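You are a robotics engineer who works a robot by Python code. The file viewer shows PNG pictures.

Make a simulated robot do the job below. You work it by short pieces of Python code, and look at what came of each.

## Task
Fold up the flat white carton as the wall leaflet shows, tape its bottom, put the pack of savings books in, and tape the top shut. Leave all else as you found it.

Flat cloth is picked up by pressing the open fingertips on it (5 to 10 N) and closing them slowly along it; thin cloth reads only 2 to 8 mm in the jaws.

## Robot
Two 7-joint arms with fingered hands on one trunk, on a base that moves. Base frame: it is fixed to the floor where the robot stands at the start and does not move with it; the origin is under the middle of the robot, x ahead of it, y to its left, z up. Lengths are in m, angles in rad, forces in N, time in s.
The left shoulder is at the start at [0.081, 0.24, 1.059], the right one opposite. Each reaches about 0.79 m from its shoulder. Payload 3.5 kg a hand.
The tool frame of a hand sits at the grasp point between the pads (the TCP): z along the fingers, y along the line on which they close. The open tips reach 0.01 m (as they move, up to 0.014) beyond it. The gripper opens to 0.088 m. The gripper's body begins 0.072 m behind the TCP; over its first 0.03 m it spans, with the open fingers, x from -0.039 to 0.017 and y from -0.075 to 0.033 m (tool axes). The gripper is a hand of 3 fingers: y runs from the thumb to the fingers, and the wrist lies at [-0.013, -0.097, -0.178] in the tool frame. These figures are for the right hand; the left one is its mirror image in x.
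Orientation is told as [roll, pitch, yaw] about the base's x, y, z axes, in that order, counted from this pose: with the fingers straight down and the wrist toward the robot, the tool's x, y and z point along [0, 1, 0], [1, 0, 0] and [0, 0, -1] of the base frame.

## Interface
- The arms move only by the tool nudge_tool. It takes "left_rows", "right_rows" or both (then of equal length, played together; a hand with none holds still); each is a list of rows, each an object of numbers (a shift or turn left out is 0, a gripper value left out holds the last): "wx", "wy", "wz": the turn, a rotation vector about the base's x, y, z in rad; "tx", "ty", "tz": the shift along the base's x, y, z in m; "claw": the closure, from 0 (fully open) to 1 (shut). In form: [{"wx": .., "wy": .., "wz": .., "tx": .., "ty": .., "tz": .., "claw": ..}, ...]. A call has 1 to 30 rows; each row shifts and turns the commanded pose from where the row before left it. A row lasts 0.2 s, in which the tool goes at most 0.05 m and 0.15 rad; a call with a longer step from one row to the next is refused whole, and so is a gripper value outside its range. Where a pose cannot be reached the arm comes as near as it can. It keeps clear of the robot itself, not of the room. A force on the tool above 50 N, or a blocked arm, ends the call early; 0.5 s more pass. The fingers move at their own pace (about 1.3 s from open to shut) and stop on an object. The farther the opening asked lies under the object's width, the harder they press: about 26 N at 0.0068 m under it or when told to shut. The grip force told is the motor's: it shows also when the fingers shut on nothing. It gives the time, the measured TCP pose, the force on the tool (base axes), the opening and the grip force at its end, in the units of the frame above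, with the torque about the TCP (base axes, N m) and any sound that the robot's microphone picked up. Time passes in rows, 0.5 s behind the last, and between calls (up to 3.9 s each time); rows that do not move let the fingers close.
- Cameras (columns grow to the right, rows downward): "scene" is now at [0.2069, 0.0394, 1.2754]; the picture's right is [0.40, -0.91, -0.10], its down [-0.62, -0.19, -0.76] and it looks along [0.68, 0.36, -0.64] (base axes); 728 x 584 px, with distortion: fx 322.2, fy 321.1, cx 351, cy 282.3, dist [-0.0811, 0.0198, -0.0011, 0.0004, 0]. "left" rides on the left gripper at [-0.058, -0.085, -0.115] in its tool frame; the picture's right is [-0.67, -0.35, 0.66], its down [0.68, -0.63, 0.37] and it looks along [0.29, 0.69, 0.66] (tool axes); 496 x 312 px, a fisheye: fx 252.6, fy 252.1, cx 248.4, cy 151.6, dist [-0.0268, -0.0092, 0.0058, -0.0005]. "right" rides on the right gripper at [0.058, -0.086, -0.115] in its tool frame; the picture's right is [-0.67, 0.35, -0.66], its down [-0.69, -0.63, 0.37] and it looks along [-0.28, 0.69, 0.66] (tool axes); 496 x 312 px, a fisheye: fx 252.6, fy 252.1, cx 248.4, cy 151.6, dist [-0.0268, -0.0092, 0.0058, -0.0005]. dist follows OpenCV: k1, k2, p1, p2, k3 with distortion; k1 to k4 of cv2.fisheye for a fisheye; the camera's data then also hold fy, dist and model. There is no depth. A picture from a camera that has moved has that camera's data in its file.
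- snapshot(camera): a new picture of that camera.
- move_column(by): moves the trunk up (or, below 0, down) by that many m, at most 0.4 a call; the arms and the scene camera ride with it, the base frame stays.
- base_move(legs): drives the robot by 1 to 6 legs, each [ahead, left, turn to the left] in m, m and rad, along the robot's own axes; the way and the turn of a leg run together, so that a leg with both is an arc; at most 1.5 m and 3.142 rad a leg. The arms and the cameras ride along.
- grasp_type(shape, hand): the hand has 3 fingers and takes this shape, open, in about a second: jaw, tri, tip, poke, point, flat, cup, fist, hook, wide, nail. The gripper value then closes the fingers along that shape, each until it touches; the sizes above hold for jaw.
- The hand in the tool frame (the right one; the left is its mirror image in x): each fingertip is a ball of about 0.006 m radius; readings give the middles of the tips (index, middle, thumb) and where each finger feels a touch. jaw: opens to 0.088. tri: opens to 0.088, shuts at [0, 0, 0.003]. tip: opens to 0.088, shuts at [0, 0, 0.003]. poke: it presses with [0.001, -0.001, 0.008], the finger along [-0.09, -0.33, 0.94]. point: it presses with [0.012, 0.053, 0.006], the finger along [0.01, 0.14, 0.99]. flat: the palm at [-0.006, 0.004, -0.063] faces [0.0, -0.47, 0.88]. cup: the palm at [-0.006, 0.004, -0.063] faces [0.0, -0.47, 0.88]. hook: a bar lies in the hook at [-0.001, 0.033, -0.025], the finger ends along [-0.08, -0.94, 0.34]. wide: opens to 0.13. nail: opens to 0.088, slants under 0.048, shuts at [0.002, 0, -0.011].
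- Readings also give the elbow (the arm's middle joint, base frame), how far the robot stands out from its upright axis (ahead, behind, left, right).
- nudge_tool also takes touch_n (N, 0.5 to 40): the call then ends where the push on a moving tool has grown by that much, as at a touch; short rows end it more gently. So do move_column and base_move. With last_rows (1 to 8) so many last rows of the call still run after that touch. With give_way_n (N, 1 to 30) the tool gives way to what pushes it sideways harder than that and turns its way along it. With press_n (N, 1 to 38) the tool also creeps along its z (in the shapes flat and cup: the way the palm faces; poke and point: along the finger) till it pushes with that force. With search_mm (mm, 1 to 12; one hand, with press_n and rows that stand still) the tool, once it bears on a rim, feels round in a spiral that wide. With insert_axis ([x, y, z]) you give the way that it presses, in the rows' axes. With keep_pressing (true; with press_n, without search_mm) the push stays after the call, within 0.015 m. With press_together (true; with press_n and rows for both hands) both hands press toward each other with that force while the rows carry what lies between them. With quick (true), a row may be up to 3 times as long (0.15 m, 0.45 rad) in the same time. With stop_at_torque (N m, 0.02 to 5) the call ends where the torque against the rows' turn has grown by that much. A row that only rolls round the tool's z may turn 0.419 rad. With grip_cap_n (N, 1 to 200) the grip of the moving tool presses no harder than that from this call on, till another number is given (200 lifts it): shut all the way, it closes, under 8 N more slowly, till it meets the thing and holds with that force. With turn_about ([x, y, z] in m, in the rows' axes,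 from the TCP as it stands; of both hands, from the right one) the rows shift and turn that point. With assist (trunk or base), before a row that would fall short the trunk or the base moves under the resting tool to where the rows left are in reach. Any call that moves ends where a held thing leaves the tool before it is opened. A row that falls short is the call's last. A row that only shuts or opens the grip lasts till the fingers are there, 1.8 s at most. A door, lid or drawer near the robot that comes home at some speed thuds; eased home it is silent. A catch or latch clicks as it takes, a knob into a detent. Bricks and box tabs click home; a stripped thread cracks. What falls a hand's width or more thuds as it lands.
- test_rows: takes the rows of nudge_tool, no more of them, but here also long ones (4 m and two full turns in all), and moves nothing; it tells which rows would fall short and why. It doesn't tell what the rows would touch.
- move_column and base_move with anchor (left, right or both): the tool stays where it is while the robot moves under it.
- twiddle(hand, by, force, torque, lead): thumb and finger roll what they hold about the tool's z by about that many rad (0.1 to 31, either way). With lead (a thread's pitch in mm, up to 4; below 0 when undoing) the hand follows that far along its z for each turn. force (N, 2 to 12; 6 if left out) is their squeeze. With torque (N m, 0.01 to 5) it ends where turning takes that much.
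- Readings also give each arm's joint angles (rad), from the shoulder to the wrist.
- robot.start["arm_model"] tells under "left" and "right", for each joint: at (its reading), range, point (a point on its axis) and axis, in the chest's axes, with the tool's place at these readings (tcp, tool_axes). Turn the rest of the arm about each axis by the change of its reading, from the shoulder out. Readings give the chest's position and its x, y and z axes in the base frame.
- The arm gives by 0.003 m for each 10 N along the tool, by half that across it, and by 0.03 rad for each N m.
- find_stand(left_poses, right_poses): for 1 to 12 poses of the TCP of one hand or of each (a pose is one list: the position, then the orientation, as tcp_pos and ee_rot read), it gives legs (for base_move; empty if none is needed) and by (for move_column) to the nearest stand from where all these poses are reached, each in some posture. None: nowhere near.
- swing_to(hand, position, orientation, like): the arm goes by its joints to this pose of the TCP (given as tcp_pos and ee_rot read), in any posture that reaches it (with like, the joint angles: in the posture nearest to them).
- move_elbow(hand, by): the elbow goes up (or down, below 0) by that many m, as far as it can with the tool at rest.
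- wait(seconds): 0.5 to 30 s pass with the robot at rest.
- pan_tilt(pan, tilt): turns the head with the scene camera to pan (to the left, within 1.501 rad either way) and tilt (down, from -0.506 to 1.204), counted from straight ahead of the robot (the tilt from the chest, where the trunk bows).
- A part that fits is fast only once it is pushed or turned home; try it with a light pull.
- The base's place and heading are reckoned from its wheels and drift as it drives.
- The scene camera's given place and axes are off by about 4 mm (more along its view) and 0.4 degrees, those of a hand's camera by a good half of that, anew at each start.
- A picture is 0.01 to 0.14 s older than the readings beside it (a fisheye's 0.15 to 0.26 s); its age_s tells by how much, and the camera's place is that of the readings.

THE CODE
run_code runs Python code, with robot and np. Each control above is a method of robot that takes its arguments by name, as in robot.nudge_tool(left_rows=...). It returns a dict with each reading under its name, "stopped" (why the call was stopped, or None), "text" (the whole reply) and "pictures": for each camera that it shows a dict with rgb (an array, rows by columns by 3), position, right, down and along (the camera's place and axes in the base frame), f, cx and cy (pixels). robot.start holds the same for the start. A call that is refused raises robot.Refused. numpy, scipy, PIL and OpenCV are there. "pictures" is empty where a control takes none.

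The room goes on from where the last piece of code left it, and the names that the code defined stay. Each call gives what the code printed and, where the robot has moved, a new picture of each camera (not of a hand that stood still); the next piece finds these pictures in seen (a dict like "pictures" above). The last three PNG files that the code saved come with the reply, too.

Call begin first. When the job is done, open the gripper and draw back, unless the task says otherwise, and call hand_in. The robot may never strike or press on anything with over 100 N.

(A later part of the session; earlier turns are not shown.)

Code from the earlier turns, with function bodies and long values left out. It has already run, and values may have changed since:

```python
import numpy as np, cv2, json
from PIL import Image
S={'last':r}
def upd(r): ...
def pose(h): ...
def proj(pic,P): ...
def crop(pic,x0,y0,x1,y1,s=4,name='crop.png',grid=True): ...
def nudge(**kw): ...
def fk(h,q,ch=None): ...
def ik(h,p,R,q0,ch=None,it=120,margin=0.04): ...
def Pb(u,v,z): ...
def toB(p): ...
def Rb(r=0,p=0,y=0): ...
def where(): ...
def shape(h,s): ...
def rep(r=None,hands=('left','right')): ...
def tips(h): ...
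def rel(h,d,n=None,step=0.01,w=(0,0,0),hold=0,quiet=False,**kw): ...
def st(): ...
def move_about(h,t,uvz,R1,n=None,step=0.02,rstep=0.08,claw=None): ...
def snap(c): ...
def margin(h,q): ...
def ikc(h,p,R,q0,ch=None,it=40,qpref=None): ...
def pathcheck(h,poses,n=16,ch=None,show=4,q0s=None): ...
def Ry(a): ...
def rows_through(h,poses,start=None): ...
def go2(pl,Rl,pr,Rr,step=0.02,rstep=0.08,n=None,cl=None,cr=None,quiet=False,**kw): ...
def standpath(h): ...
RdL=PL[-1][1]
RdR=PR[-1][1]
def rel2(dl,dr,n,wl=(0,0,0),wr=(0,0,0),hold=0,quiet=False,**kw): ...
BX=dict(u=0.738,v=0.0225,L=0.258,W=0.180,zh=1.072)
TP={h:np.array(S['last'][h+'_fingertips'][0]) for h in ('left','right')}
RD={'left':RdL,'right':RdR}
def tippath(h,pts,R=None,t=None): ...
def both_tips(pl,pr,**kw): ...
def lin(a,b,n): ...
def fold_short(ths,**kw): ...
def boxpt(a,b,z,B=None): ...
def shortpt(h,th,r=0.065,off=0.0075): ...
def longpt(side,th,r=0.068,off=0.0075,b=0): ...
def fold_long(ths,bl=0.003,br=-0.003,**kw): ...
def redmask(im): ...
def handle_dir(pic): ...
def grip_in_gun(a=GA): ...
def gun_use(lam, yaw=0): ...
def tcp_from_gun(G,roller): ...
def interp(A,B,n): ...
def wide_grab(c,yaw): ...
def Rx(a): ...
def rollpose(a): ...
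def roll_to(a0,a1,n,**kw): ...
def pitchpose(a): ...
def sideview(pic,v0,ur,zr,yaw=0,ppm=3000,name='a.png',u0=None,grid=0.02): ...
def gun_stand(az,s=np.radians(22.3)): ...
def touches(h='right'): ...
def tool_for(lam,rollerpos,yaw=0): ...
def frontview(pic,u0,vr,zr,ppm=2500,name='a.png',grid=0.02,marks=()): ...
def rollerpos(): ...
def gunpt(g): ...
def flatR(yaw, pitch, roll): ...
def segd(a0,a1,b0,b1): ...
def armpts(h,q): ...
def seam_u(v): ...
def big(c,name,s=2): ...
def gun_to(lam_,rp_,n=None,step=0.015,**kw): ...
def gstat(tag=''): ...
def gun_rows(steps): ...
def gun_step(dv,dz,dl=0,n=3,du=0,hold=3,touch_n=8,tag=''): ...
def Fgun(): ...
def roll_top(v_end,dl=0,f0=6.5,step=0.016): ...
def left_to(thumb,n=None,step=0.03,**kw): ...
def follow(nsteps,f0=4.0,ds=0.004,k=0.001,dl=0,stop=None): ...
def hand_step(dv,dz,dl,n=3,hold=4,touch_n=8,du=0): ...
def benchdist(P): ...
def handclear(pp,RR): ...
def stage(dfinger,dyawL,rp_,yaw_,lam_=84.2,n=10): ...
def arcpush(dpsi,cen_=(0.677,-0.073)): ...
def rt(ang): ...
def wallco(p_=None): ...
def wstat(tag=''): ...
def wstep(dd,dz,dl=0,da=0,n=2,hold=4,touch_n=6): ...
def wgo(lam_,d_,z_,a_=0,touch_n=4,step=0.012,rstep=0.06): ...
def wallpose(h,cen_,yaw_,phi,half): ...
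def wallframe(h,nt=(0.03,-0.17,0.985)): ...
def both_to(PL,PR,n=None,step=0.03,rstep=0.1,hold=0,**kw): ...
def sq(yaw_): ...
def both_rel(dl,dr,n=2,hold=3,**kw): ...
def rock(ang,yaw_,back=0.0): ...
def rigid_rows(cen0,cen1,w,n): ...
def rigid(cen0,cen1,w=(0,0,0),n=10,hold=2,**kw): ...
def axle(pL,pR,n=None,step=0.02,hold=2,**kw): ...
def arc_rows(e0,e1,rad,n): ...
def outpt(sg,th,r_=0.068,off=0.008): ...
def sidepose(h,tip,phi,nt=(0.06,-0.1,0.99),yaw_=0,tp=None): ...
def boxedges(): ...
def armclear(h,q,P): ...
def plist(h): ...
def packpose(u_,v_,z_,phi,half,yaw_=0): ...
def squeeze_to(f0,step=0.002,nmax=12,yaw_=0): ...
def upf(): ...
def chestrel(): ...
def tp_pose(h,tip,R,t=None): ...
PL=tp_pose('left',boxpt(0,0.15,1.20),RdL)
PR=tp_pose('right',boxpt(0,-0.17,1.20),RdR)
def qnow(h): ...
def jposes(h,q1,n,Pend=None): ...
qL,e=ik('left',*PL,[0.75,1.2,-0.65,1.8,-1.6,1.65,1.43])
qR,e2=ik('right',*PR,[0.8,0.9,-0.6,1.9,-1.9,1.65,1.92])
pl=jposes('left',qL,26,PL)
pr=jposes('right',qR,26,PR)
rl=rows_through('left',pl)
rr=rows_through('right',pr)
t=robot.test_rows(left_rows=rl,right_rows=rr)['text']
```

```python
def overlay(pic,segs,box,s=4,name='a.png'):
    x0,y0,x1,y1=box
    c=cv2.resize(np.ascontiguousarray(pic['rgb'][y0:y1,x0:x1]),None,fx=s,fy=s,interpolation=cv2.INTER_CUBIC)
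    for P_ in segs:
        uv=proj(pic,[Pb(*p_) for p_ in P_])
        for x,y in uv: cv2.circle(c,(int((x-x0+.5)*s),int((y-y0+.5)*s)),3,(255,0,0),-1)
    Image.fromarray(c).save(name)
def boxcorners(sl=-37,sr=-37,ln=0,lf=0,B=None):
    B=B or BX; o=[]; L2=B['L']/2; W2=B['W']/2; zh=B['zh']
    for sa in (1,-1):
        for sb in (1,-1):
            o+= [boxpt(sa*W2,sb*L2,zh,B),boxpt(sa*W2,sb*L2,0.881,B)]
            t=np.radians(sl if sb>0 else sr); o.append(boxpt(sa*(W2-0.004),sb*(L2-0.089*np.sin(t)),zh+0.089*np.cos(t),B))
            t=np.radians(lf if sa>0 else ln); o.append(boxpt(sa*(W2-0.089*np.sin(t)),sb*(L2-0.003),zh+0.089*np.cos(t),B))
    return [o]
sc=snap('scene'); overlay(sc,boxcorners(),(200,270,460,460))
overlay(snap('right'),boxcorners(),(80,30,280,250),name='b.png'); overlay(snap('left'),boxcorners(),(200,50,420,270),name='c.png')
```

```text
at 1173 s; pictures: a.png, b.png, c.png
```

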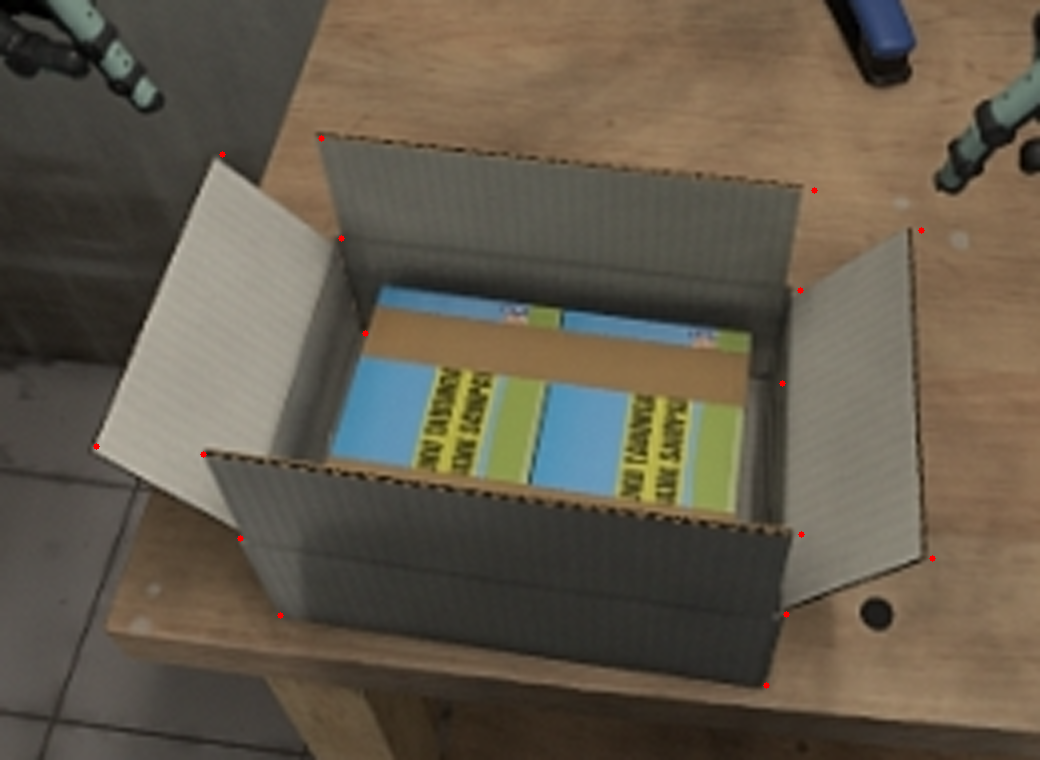

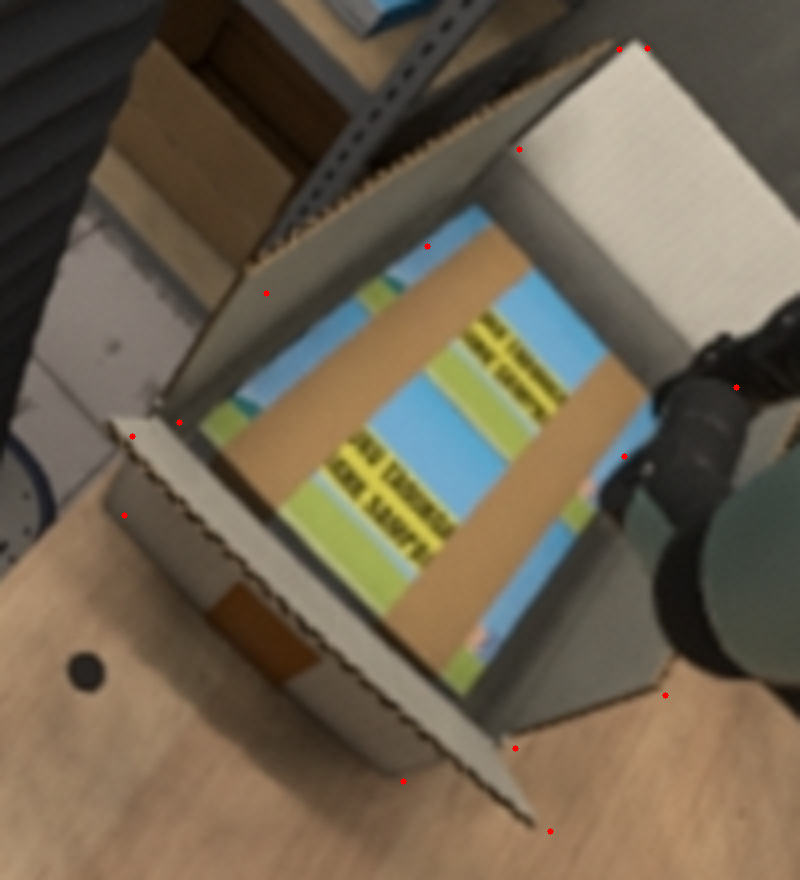

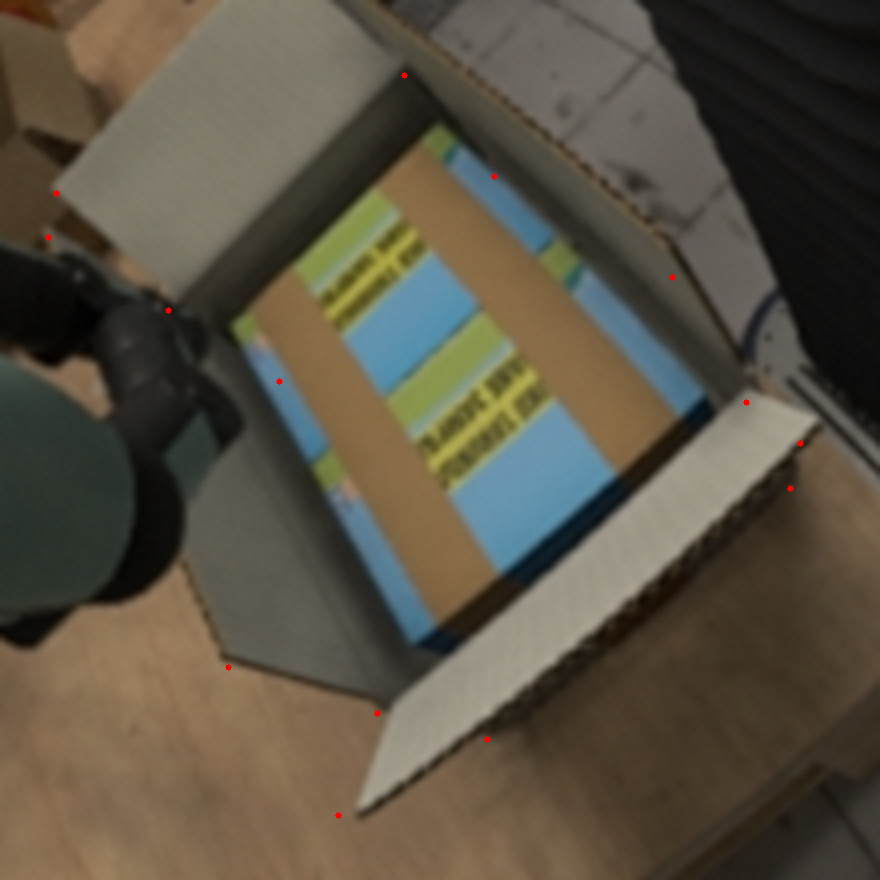

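```python
BX.update(u=0.683,v=0.063,yaw=-0.035)
def edgept(h,th,out=0.005,down=0.024):
    s=1 if h=='left' else -1; a=np.radians(th)
    return boxpt(0,s*(BX['L']/2-0.089*np.sin(a)+out),BX['zh']+0.089*np.cos(a)-down)
def lin(p0,p1,n): return [np.array(p0)+(np.array(p1)-np.array(p0))*i/n for i in range(1,n+1)]
pl=lin(tips('left')[0],boxpt(0,0.203,1.09),5)+lin(boxpt(0,0.203,1.09),boxpt(0,0.203,1.03),4)
pr=lin(tips('right')[0],boxpt(0,-0.205,1.09),5)+lin(boxpt(0,-0.205,1.09),boxpt(0,-0.205,1.03),4)
r=both_tips(pl,pr,touch_n=4); st(); where()
if not r['stopped']:
    ths=[-40,-35,-30,-25,-20,-15,-10,-5,0]
    r=both_tips([edgept('left',t) for t in ths],[edgept('right',t) for t in ths],touch_n=8); st()
```

```text
L [0.69   0.2714 1.0274] [-0.1  0.1  0.3]  R [ 0.6758 -0.1446  1.0295] [ 0.4  0.2 -0.3] None []
robot uv [ 0.285 -0.018] hd -0.001 trunk [-0.452, 0.002]
  left [0.701, 0.3199, 1.0298] rpy [0.001, -0.001, -1.573] F [-0.1, 0.1, 0.3] w 0.0 g 0.0 q [0.61, 1.18, -0.85, 1.44, -1.54, 1.37, 1.27] elb [0.44, 0.48, 1.29]
  right [0.6874, -0.1961, 1.0297] rpy [0.001, 0.004, 1.578] F [0.4, 0.2, -0.3] w 0.0 g 0.1 q [0.71, 1.0, -0.98, 1.73, -1.77, 1.15, 1.85] elb [0.48, -0.48, 1.27]
 L [0.6893 0.2027 1.0446] [-0.7  2.   0.1]  R [ 0.6796 -0.0758  1.0434] [-0.3 -0.9 -0.1] None ['left_touch: [[-0.009, 0.0564, -0.002], -, -]', 'right_touch: [[0.0086, 0.059, -0.0008], -, -]']
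at 1185 s; pictures: scene, right, left
```

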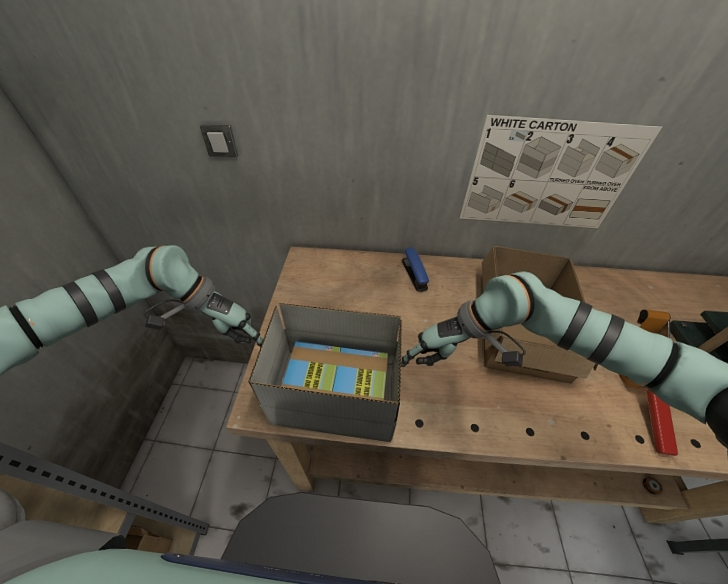

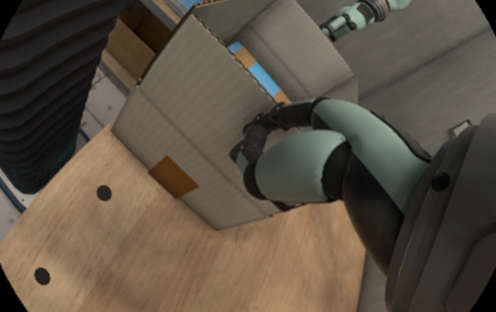

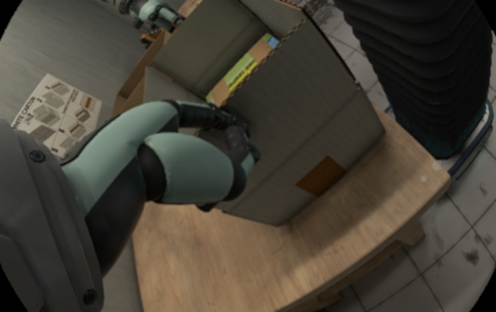

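```python
r=fold_short([8,16,24,32,40,48],touch_n=8)
if not r['stopped']: r=fold_short([56,64,72,80,88],touch_n=8)
if not r['stopped']: r=fold_short([92,96,100],touch_n=6)
big('scene','s.png')
```

```text
48 L [0.6859 0.1491 1.0296] [-0.4  2.8  2. ]  R [ 0.6803 -0.0224  1.0325] [-0.1 -0.8  1.6] None ['left_touch: [[-0.0097, 0.0592, 0.0038], -, -]', 'right_touch: [[0.0098, 0.0633, 0.0007], -, -]']
88 L [0.6853 0.1281 0.9912] [-0.4  1.8  2.1]  R [ 0.6823 -0.0035  0.9915] [-1.1 -0.4  3.4] None ['left_touch: [[-0.013, 0.0568, 0.0036], -, -]', 'right_touch: [[0.0118, 0.0553, 0.0044], -, -]']
100 L [0.6844 0.1292 0.9776] [-0.7 -1.1  3.6]  R [ 0.6793 -0.0055  0.9748] [-1.3  1.4  2.6] None ['left_touch: [[-0.0113, 0.0519, 0.0034], -, -]', 'right_touch: [[0.0119, 0.053, 0.0023], -, -]']
at 1191 s; pictures: scene, right, left, s.png
```

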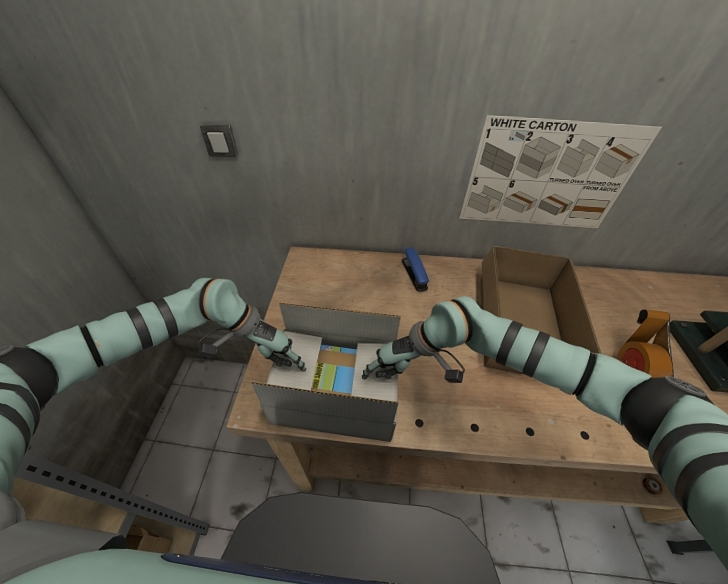

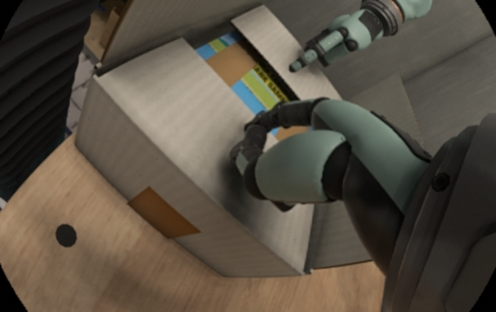

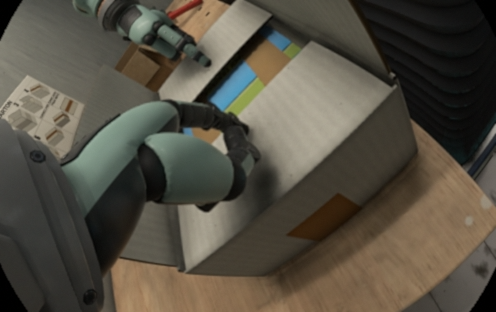

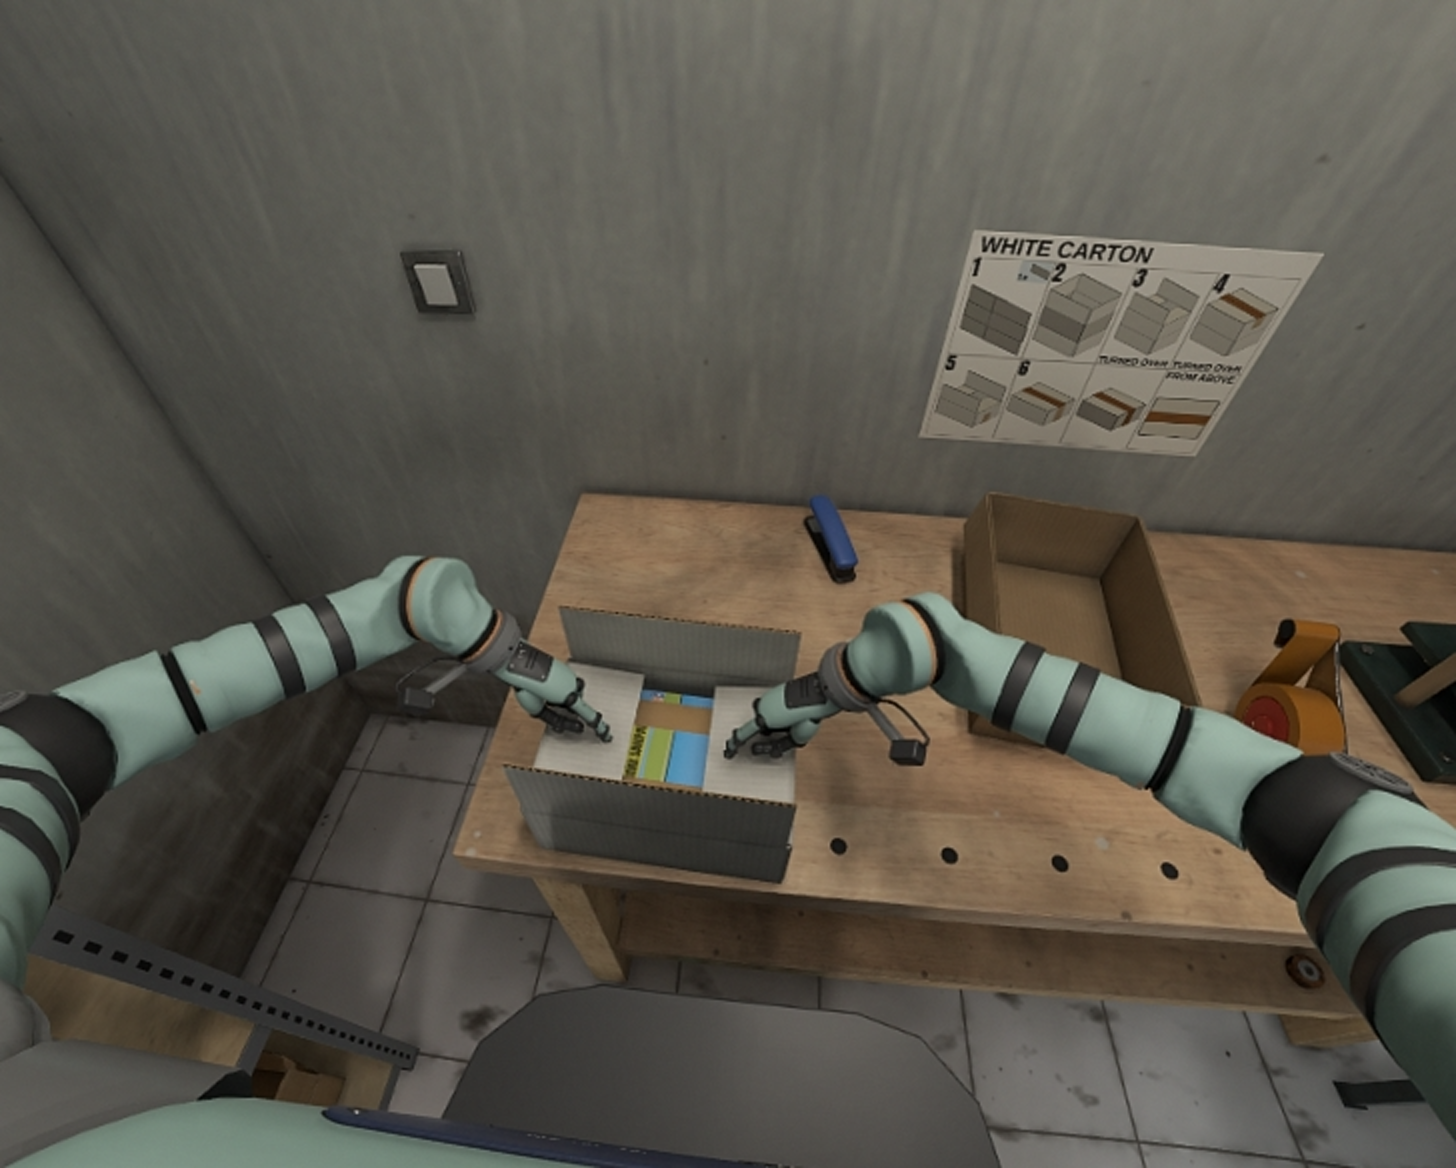

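```python
for t in (103,105,107,109):
    r=fold_short([t,t,t],touch_n=4)
    if r['stopped'] or max(r['left_force'][2],r['right_force'][2])>7: break
r=upd(robot.wait(seconds=3)); st()
for t in (100,92,86,80,74,68,60):
    r=fold_short([t,t,t])
sc=snap('scene'); crop(sc,220,280,440,460,s=5,name='a.png',grid=False)
```

```text
103 L [0.6848 0.1272 0.9744] [-1.  -0.5  2.9]  R [ 0.6818 -0.0074  0.9754] [-1.4  2.1  2. ] None ['left_touch: [[-0.0126, 0.0515, 0.0041], -, -]', 'right_touch: [[0.0124, 0.0526, 0.0033], -, -]']
105 L [0.6886 0.1295 0.9717] [-1.2 -1.5  2.6]  R [ 0.6817 -0.0046  0.9698] [-1.4 -0.3  2.5] None ['left_touch: [[-0.0117, 0.0519, 0.0039], -, -]', 'right_touch: [[0.011, 0.0513, 0.0052], -, -]']
107 L [0.6868 0.1297 0.9713] [ 1.3 -2.1  1.9]  R [ 0.6824 -0.0055  0.9696] [-2.2  1.2  3.8] None ['left_touch: [[-0.0109, 0.0511, 0.0039], -, -]', 'right_touch: [[0.0128, 0.0519, 0.0028], -, -]']
109 L [0.6867 0.1295 0.9702] [ 1.4 -1.   2.3]  R [ 0.6842 -0.0048  0.97  ] [-1.1  0.3  4.3] stopped in row 3 (left hand): the force on the tool changed by as much as was asked; the commanded pose now lies on the row's line, as far along as the tool got ['left_touch: [[-0.0126, 0.0521, 0.004], -, -]', 'right_touch: [[0.0104, 0.0523, 0.0043], -, -]']
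 L [0.6868 0.1307 0.9696] [-0.1 -1.1  2.2]  R [ 0.6844 -0.0054  0.9698] [0.1 1.7 3.6] None ['left_touch: [[-0.0109, 0.0506, 0.0044], -, -]', 'right_touch: [[0.0111, 0.0525, 0.0049], -, -]']
100 L [0.6851 0.1294 0.9758] [ 0.3 -0.9  2.2]  R [ 0.6816 -0.0076  0.9725] [0.1 0.1 2. ] None ['left_touch: [[-0.0122, 0.05, 0.0055], -, -]', 'right_touch: [[0.0116, 0.0502, 0.0059], -, -]']
92 L [0.6853 0.1293 0.9857] [ 0.7 -0.7  0. ]  R [ 0.6812 -0.0043  0.9836] [-0.3 -1.   0.1] None ['left_touch: [[-0.0116, 0.0532, 0.0046], -, -]', 'right_touch: [[0.0119, 0.0521, 0.005], -, -]']
86 L [0.686  0.1294 0.9928] [-0.6  0.4  0.3]  R [ 0.6813 -0.0064  0.9939] [ 0.9 -0.3  0.8] None ['left_touch: [[-0.0125, 0.0529, 0.0048], -, -]', 'right_touch: [[0.0124, 0.0524, 0.0047], -, -]']
80 L [0.6854 0.1299 1.0005] [-0.  -0.1 -0.3]  R [ 0.6813 -0.0057  1.0008] [ 0.6 -0.8 -0.2] None []
74 L [0.686  0.135  1.0084] [-0.1 -0.2  0.2]  R [ 0.6816 -0.0104  1.0053] [-0.3  0.1  0.7] None []
68 L [0.6858 0.1368 1.0123] [-0.3 -0.1 -0.4]  R [ 0.6796 -0.0138  1.0118] [ 0.5 -1.  -0.7] None []
60 L [0.6852 0.141  1.0209] [-0.8 -0.4 -0.6]  R [ 0.6841 -0.0164  1.0214] [-0.3 -0.9 -0.5] None []
at 1204 s; pictures: scene, right, left, a.png
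```

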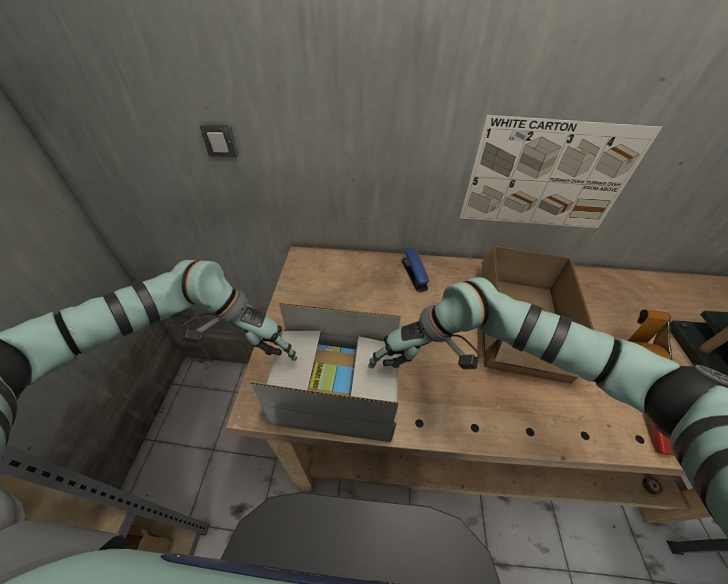

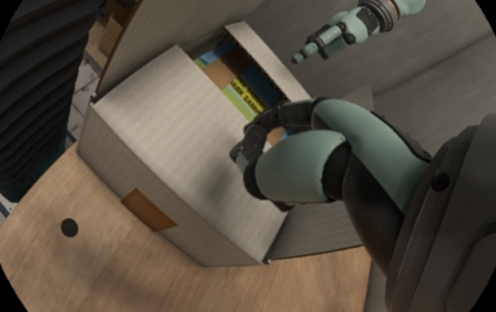

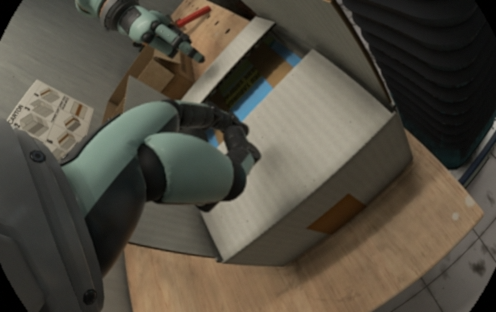

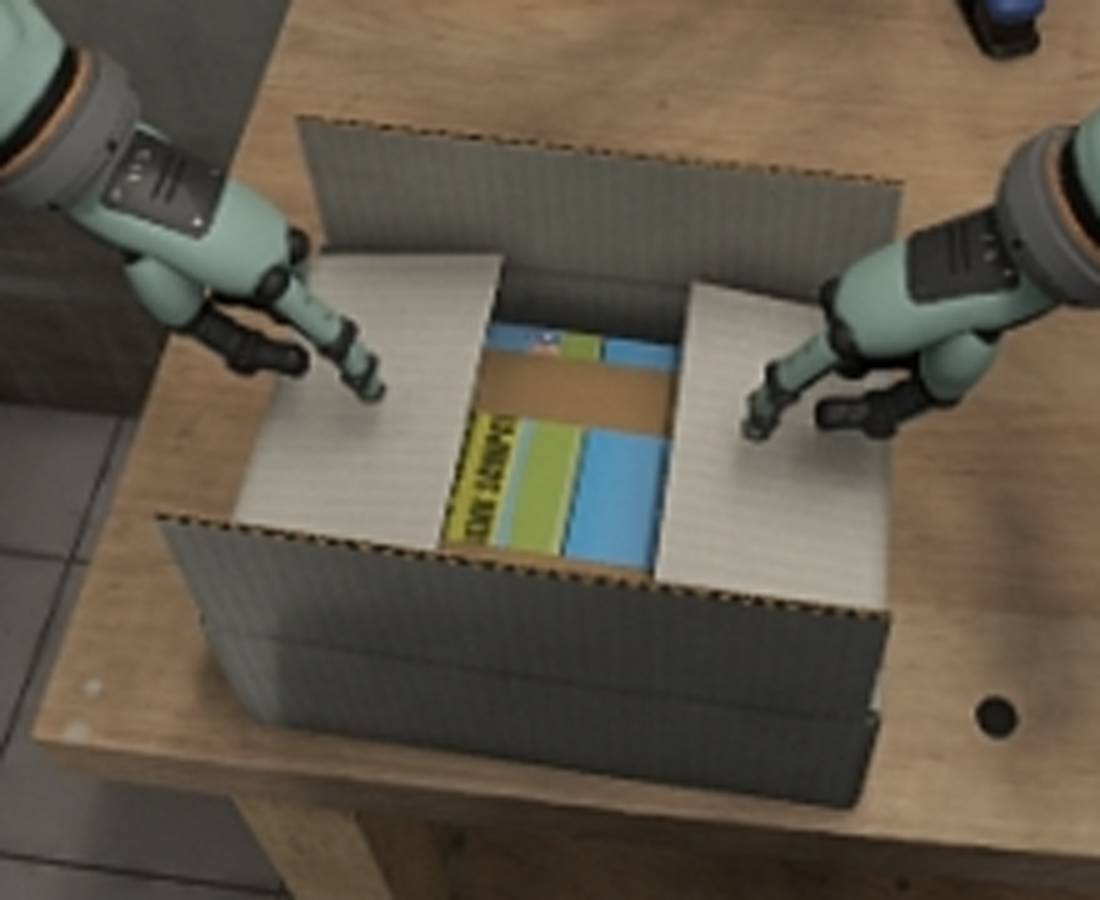

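```python
def mF(h):
    r_=S['last']; m=r_.get(h+'_mean force'); return toB(m if m is not None else r_[h+'_force'])
def tips_to(pl,pr,n=3,hold=3,RL=None,RR=None,**kw):
    rl=move_about('left',TP['left'],np.array(pl),RD['left'] if RL is None else RL,n=n)+[{'tx':0.}]*hold
    rr=move_about('right',TP['right'],np.array(pr),RD['right'] if RR is None else RR,n=n)+[{'tx':0.}]*hold
    r_=nudge(left_rows=rl,right_rows=rr,**kw); print(' L',np.round(tips('left')[0],4),np.round(mF('left'),1),' R',np.round(tips('right')[0],4),np.round(mF('right'),1),(r_['stopped'] or '')[:60]); return r_
tips_to(shortpt('left',80,r=0.07),shortpt('right',80,r=0.07),n=3)
tips_to(shortpt('left',100,r=0.07),shortpt('right',100,r=0.07),n=5)
tl=tr=100
for i in range(7):
    if mF('left')[2]<6: tl+=2.5
    if mF('right')[2]<6: tr+=2.5
    print(tl,tr,end=''); tips_to(shortpt('left',tl,r=0.07),shortpt('right',tr,r=0.07),n=2,hold=4)
    if min(mF('left')[2],mF('right')[2])>6: break
```

```text
 L [0.6851 0.1261 1.0022] [-0.2 -0.  -0.2]  R [ 0.6795 -0.0031  1.0011] [ 0.   0.1 -0. ] 
 L [0.6847 0.123  0.9784] [0.  0.1 1.4]  R [6.821e-01 8.000e-04 9.740e-01] [-0.1 -0.5  1.8] 
102.5 102.5 L [0.6853 0.1241 0.9736] [-0.2  0.2  1.5]  R [6.817e-01 8.000e-04 9.728e-01] [0.5 0.3 1.6] 
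105.0 105.0 L [0.6857 0.1251 0.9702] [-0.7 -0.3  1.6]  R [ 0.6815 -0.003   0.9693] [-0.   1.6  1.4] 
107.5 107.5 L [0.685  0.1242 0.9677] [-1.2 -0.2  3.5]  R [ 6.815e-01 -7.000e-04  9.666e-01] [-0.5 -0.1  5.9] 
110.0 110.0 L [0.6857 0.1236 0.9664] [-0.7  0.7  9.6]  R [ 6.828e-01 -3.000e-04  9.660e-01] [-0.  -1.   9.6]
at 1213 s; pictures: scene, right, left
```

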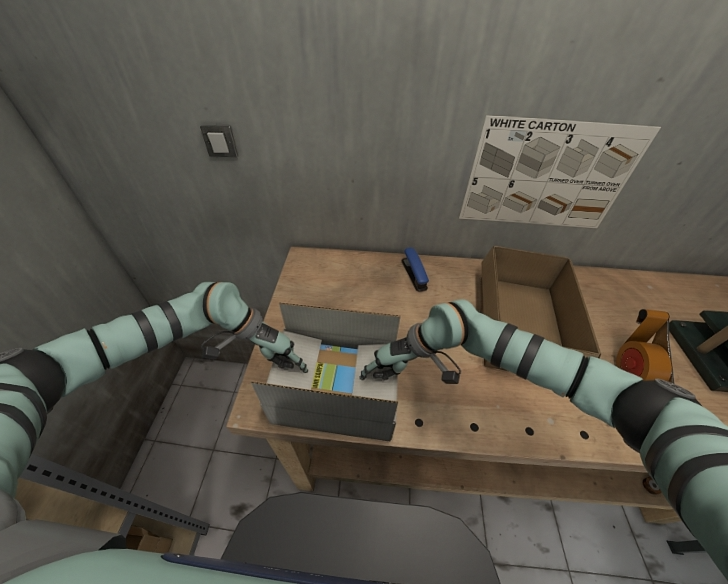

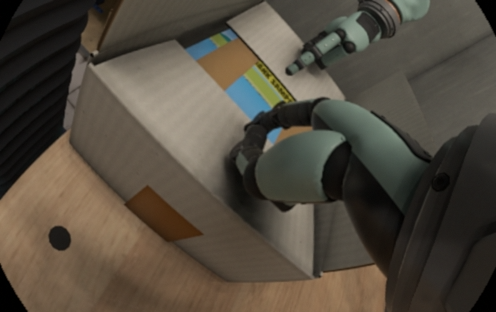

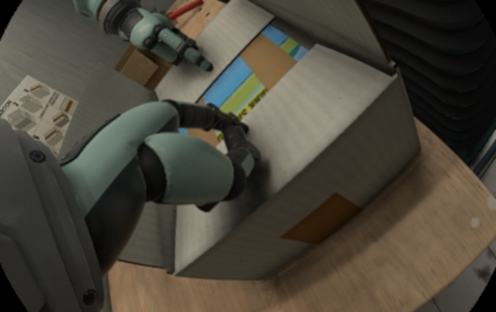

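```python
tips_to(shortpt('left',84,r=0.07),shortpt('right',84,r=0.07),n=6); print(touches('left'),touches('right'))
tips_to(boxpt(0,0.06,1.13),boxpt(0,-0.14,1.13),n=6,hold=0)
shape('left','wide'); print(S['last']['left_fingertips'])
for side,Rs in (('near',[(0,0,0.7),(0,0,1.2),(0,0,1.571),(0,-0.3,1.2),(0.3,0,1.3)]),('far',[(0,0,1.571),(0,0,2.0),(0,0.3,1.571)])):
    for rp_ in Rs:
        print(side,rp_)
        ps=[pose('right')]+interp(pose('right'),tp_pose('right',longpt(side,-15,b=-0.03)+[0,0,0.08],Rb(*rp_)),5)+[tp_pose('right',longpt(side,t,b=-0.03),Rb(*rp_)) for t in (-15,0,30,60,90)]
        pathcheck('right',ps,q0s=[qnow('right')])
```

```text
L [0.6886 0.1268 0.9914] [-0.1  0.5  0.4]  R [ 0.6822 -0.0017  0.9893] [ 0.2 -0.1  0.4] 
['left_touch: [[-0.0107, 0.0529, 0.0051], -, -]'] ['right_touch: [[0.011, 0.0515, 0.0045], -, -]']
 L [0.6855 0.121  1.128 ] [0.1 0.2 0.6]  R [ 0.6802 -0.0804  1.1301] [-0.5 -0.4  0.3] 
[[-0.0049, 0.0697, -0.0129], [0.0085, 0.0651, -0.0081], [-0.0043, -0.0671, -0.0088]]
near (0, 0, 0.7)
right 4 / 11 m 0.04 [0.95, 0.97, -0.98, 1.85, -1.81, 1.25, 2.14] -> [0.63, 0.66, -0.79, 2.33, -2.82, 1.69, 2.96] elb [ 0.53 -0.46  1.31] [ 0.49 -0.41  1.19]
near (0, 0, 1.2)
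right 5 / 11 m 0.10 [0.95, 0.97, -0.98, 1.85, -1.81, 1.25, 2.14] -> [0.74, 0.7, -0.9, 2.29, -2.6, 1.51, 2.9] elb [ 0.53 -0.46  1.31] [ 0.52 -0.41  1.22]
near (0, 0, 1.571)
right 11 / 11 m 0.29 [0.95, 0.97, -0.98, 1.85, -1.81, 1.25, 2.14] -> [0.8, 0.54, -1.11, 1.58, -2.13, 1.08, 2.24] elb [ 0.53 -0.46  1.31] [ 0.53 -0.36  1.21]
near (0, -0.3, 1.2)
right 11 / 11 m 0.04 [0.95, 0.97, -0.98, 1.85, -1.81, 1.25, 2.14] -> [0.24, 0.37, -0.67, 1.75, -2.49, 0.99, 2.28] elb [ 0.53 -0.46  1.31] [ 0.4  -0.35  1.11]
near (0.3, 0, 1.3)
right 11 / 11 m 0.08 [0.95, 0.97, -0.98, 1.85, -1.81, 1.25, 2.14] -> [0.68, 0.48, -0.95, 1.52, -2.13, 1.21, 2.42] elb [ 0.53 -0.46  1.31] [ 0.51 -0.35  1.18]
far (0, 0, 1.571)
right 11 / 11 m 0.66 [0.95, 0.97, -0.98, 1.85, -1.81, 1.25, 2.14] -> [0.98, 0.53, -1.27, 1.37, -1.82, 0.94, 2.14] elb [ 0.53 -0.46  1.31] [ 0.57 -0.34  1.24]
far (0, 0, 2.0)
right 5 / 11 m 0.66 [0.95, 0.97, -0.98, 1.85, -1.81, 1.25, 2.14] -> [1.32, 0.43, -1.19, 0.89, -1.58, 1.54, 1.35] elb [ 0.53 -0.46  1.31] [ 0.61 -0.29  1.33]
far (0, 0.3, 1.571)
right 11 / 11 m 0.64 [0.95, 0.97, -0.98, 1.85, -1.81, 1.25, 2.14] -> [1.19, 0.44, -1.44, 1.35, -1.99, 1.14, 2.36] elb [ 0.53 -0.46  1.31] [ 0.6  -0.3   1.29]
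at 1218 s; pictures: scene, right, left
```

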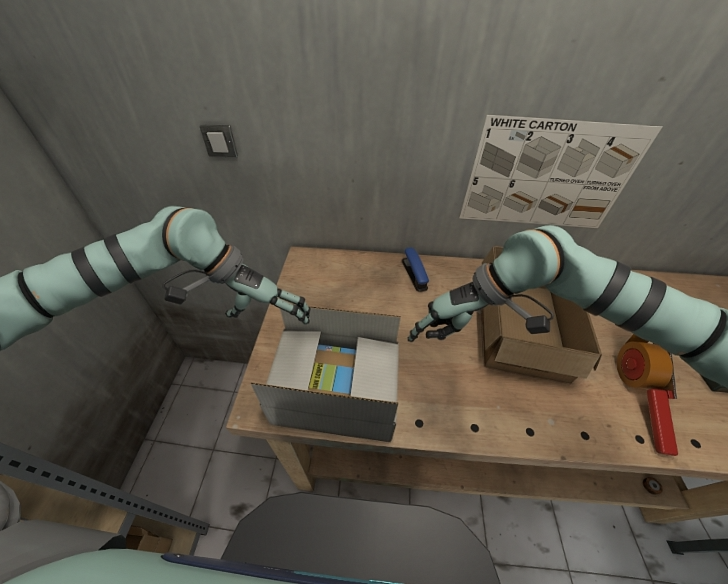

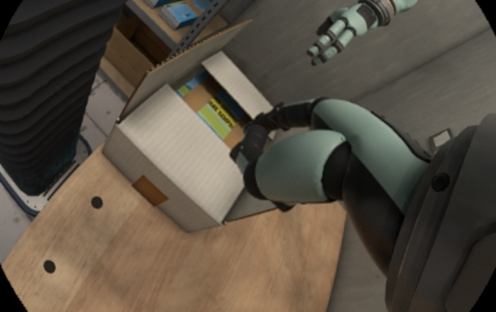

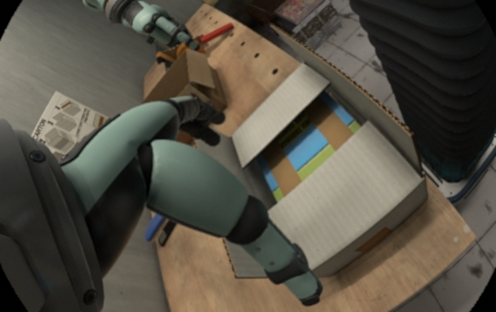

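```python
for rp_ in [(-0.2,0,1.571),(-0.35,0,1.571),(-0.35,0,1.8),(-0.3,-0.2,1.7),(-0.3,0.2,1.7)]:
    print(rp_)
    ps=[pose('right')]+interp(pose('right'),tp_pose('right',longpt('near',-15,b=-0.03)+[0,0,0.06],Rb(*rp_)),5)+[tp_pose('right',longpt('near',t,b=-0.03),Rb(*rp_)) for t in (-15,0,30,60,90)]
    o=pathcheck('right',ps,q0s=[qnow('right')])
    if o and o[0][0]==11: print('   ',np.round(o[0][2][6],2),{k:np.round(v,3).tolist() for k,v in armpts('right',o[0][2][6]).items()})
WM=np.array([0.001,-0.001,-0.0085])
RwL=Rb(0,0,-1.571+BX['yaw']+0.095)
ps=[pose('left')]+[tp_pose('left',boxpt(0.04,0,z),RwL,WM) for z in (1.12,1.05,0.97)]
o=pathcheck('left',ps,q0s=[qnow('left')]); print({k:np.round(v,3).tolist() for k,v in armpts('left',o[0][2][-1]).items()})
print([np.round(toB(ps[-1][0]+ps[-1][1]@np.array(t)),3) for t in S['last']['left_fingertips']])
```

```text
(-0.2, 0, 1.571)
right 11 / 11 m 0.16 [0.95, 0.97, -0.98, 1.85, -1.81, 1.25, 2.14] -> [0.69, 0.54, -1.04, 1.72, -2.44, 1.07, 2.31] elb [ 0.53 -0.46  1.31] [ 0.51 -0.37  1.18]
    [ 0.67  0.64 -1.11  2.16 -2.7   1.27  2.62] {'sh': [0.309, -0.258, 1.382], 'el': [0.501, -0.395, 1.192], 'wr': [0.557, -0.115, 1.223], 'w7': [0.565, -0.082, 1.18], 'tcp': [0.58, -0.018, 1.046], 'palm': [0.562, -0.048, 1.134], 'cam': [0.5, -0.104, 1.147]}
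(-0.35, 0, 1.571)
right 6 / 11 m 0.04 [0.95, 0.97, -0.98, 1.85, -1.81, 1.25, 2.14] -> [0.85, 0.7, -1.16, 2.34, -2.82, 1.35, 2.8] elb [ 0.53 -0.46  1.31] [ 0.54 -0.4   1.24]
(-0.35, 0, 1.8)
right 11 / 11 m 0.27 [0.95, 0.97, -0.98, 1.85, -1.81, 1.25, 2.14] -> [0.77, 0.58, -1.14, 1.69, -2.25, 0.91, 2.06] elb [ 0.53 -0.46  1.31] [ 0.53 -0.37  1.2 ]
    [ 0.73  0.68 -1.16  2.14 -2.59  1.11  2.41] {'sh': [0.31, -0.258, 1.383], 'el': [0.512, -0.402, 1.209], 'wr': [0.566, -0.119, 1.22], 'w7': [0.573, -0.084, 1.178], 'tcp': [0.592, -0.014, 1.048], 'palm': [0.568, -0.05, 1.133], 'cam': [0.52, -0.119, 1.136]}
(-0.3, -0.2, 1.7)
right 11 / 11 m 0.27 [0.95, 0.97, -0.98, 1.85, -1.81, 1.25, 2.14] -> [0.61, 0.57, -1.01, 1.65, -2.07, 0.8, 1.95] elb [ 0.53 -0.46  1.31] [ 0.49 -0.38  1.17]
    [ 0.51  0.69 -1.03  2.11 -2.48  0.94  2.35] {'sh': [0.307, -0.259, 1.38], 'el': [0.461, -0.417, 1.174], 'wr': [0.563, -0.149, 1.187], 'w7': [0.571, -0.107, 1.153], 'tcp': [0.587, -0.015, 1.036], 'palm': [0.566, -0.065, 1.115], 'cam': [0.511, -0.129, 1.11]}
(-0.3, 0.2, 1.7)
right 11 / 11 m 0.13 [0.95, 0.97, -0.98, 1.85, -1.81, 1.25, 2.14] -> [0.9, 0.54, -1.24, 1.73, -2.51, 1.15, 2.35] elb [ 0.53 -0.46  1.31] [ 0.55 -0.35  1.23]
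    [ 0.94  0.6  -1.29  2.15 -2.73  1.39  2.63] {'sh': [0.313, -0.257, 1.386], 'el': [0.556, -0.367, 1.243], 'wr': [0.554, -0.08, 1.248], 'w7': [0.564, -0.054, 1.2], 'tcp': [0.586, -0.015, 1.058], 'palm': [0.562, -0.03, 1.149], 'cam': [0.506, -0.092, 1.166]}
left 4 / 4 m 0.71 [0.86, 1.13, -0.91, 1.81, -1.65, 1.29, 1.88] -> [0.82, 0.64, -1.14, 1.39, -1.84, 0.99, 1.98] elb [0.49 0.46 1.32] [0.53 0.35 1.22]
{'sh': [0.311, 0.219, 1.384], 'el': [0.532, 0.349, 1.225], 'wr': [0.729, 0.158, 1.139], 'w7': [0.731, 0.125, 1.095], 'tcp': [0.722, 0.061, 0.962], 'palm': [0.72, 0.09, 1.052], 'cam': [0.659, 0.143, 1.077]}
[array([ 0.721, -0.009,  0.974]), array([ 0.734, -0.004,  0.97 ]), array([0.714, 0.127, 0.97 ])]
at 1218 s; pictures: none, as the robot has not moved
```

```python
RnR2=Rb(-0.3,-0.2,1.7); RwL=Rb(0,0,-1.67)
PL=tp_pose('left',boxpt(0.038,0,1.10),RwL,WM); PR=tp_pose('right',boxpt(-0.115,-0.05,1.11),RnR2)
both_to(PL,PR)
rl=move_about('left',WM,boxpt(0.038,0,0.985),RwL,n=10); rr=move_about('right',TP['right'],boxpt(-0.115,-0.05,1.053),RnR2,n=10)
r=nudge(left_rows=rl+[{'tx':0.}]*3,right_rows=rr+[{'tx':0.}]*3,touch_n=5); print(r['stopped'],np.round(tips('left'),3),mF('left'),touches('left'),touches('right'))
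for i in range(7):
    if mF('left')[2]>8: break
    r=rel('left',[0,0,-0.003],n=1,hold=3,quiet=True); print(np.round(mF('left'),1),touches('left'))
big('scene','s.png')
```

```text
t 1220.6 stopped: None
  left [0.7191, 0.0625, 1.0906] rpy [-0.002, 0.005, -1.673] F [0.1, -0.5, -0.6] M [-0.03, 0.01, 0.01] w 0.1298 g 0.0 q [0.96, 0.78, -1.01, 1.62, -1.83, 1.31, 1.94] elb [0.55, 0.38, 1.28]
  right [0.5833, -0.0343, 1.0993] rpy [-0.302, -0.201, 1.703] F [0.8, -0.8, 0.6] M [-0.0, -0.03, 0.01] w 0.0 g 0.0 q [0.64, 0.83, -1.01, 2.29, -2.42, 0.98, 2.5] elb [0.48, -0.44, 1.22]
stopped in row 10 (right hand): the force on the tool changed by as much as was asked; the commanded pose now lies on the row's line, as far along as the tool got [[ 0.708 -0.011  0.998]
 [ 0.722 -0.013  0.997]
 [ 0.726  0.129  0.998]] [-0.48794419  0.9653551   0.6       ] [] []
[ 0.1 -0.1  0.7] ['left_touch: [-, [0.0089, 0.0701, -0.0061], -]']
[0.1 0.2 1.5] ['left_touch: [-, [0.0094, 0.0697, -0.0056], [-0.0002, -0.07, -0.0068]]']
[0.  0.3 1.4] ['left_touch: [-, [0.0079, 0.0733, -0.0063], [-0.0004, -0.07, -0.0082]]']
[ 0.4 -0.2  2.2] ['left_touch: [-, [0.0077, 0.0738, -0.0055], [-0.0002, -0.0702, -0.0085]]']
[-0.  -0.   2.4] ['left_touch: [-, [0.0077, 0.0743, -0.0062], [-0.0004, -0.0719, -0.0065]]']
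[-0.   0.6  2.8] ['left_touch: [-, [0.0084, 0.0746, -0.0053], [0.0002, -0.0705, -0.0082]]']
[0.2 0.9 2.7] ['left_touch: [-, [0.0105, 0.075, -0.0054], [-0.0004, -0.0704, -0.0083]]']
at 1233 s; pictures: scene, right, left, s.png
```

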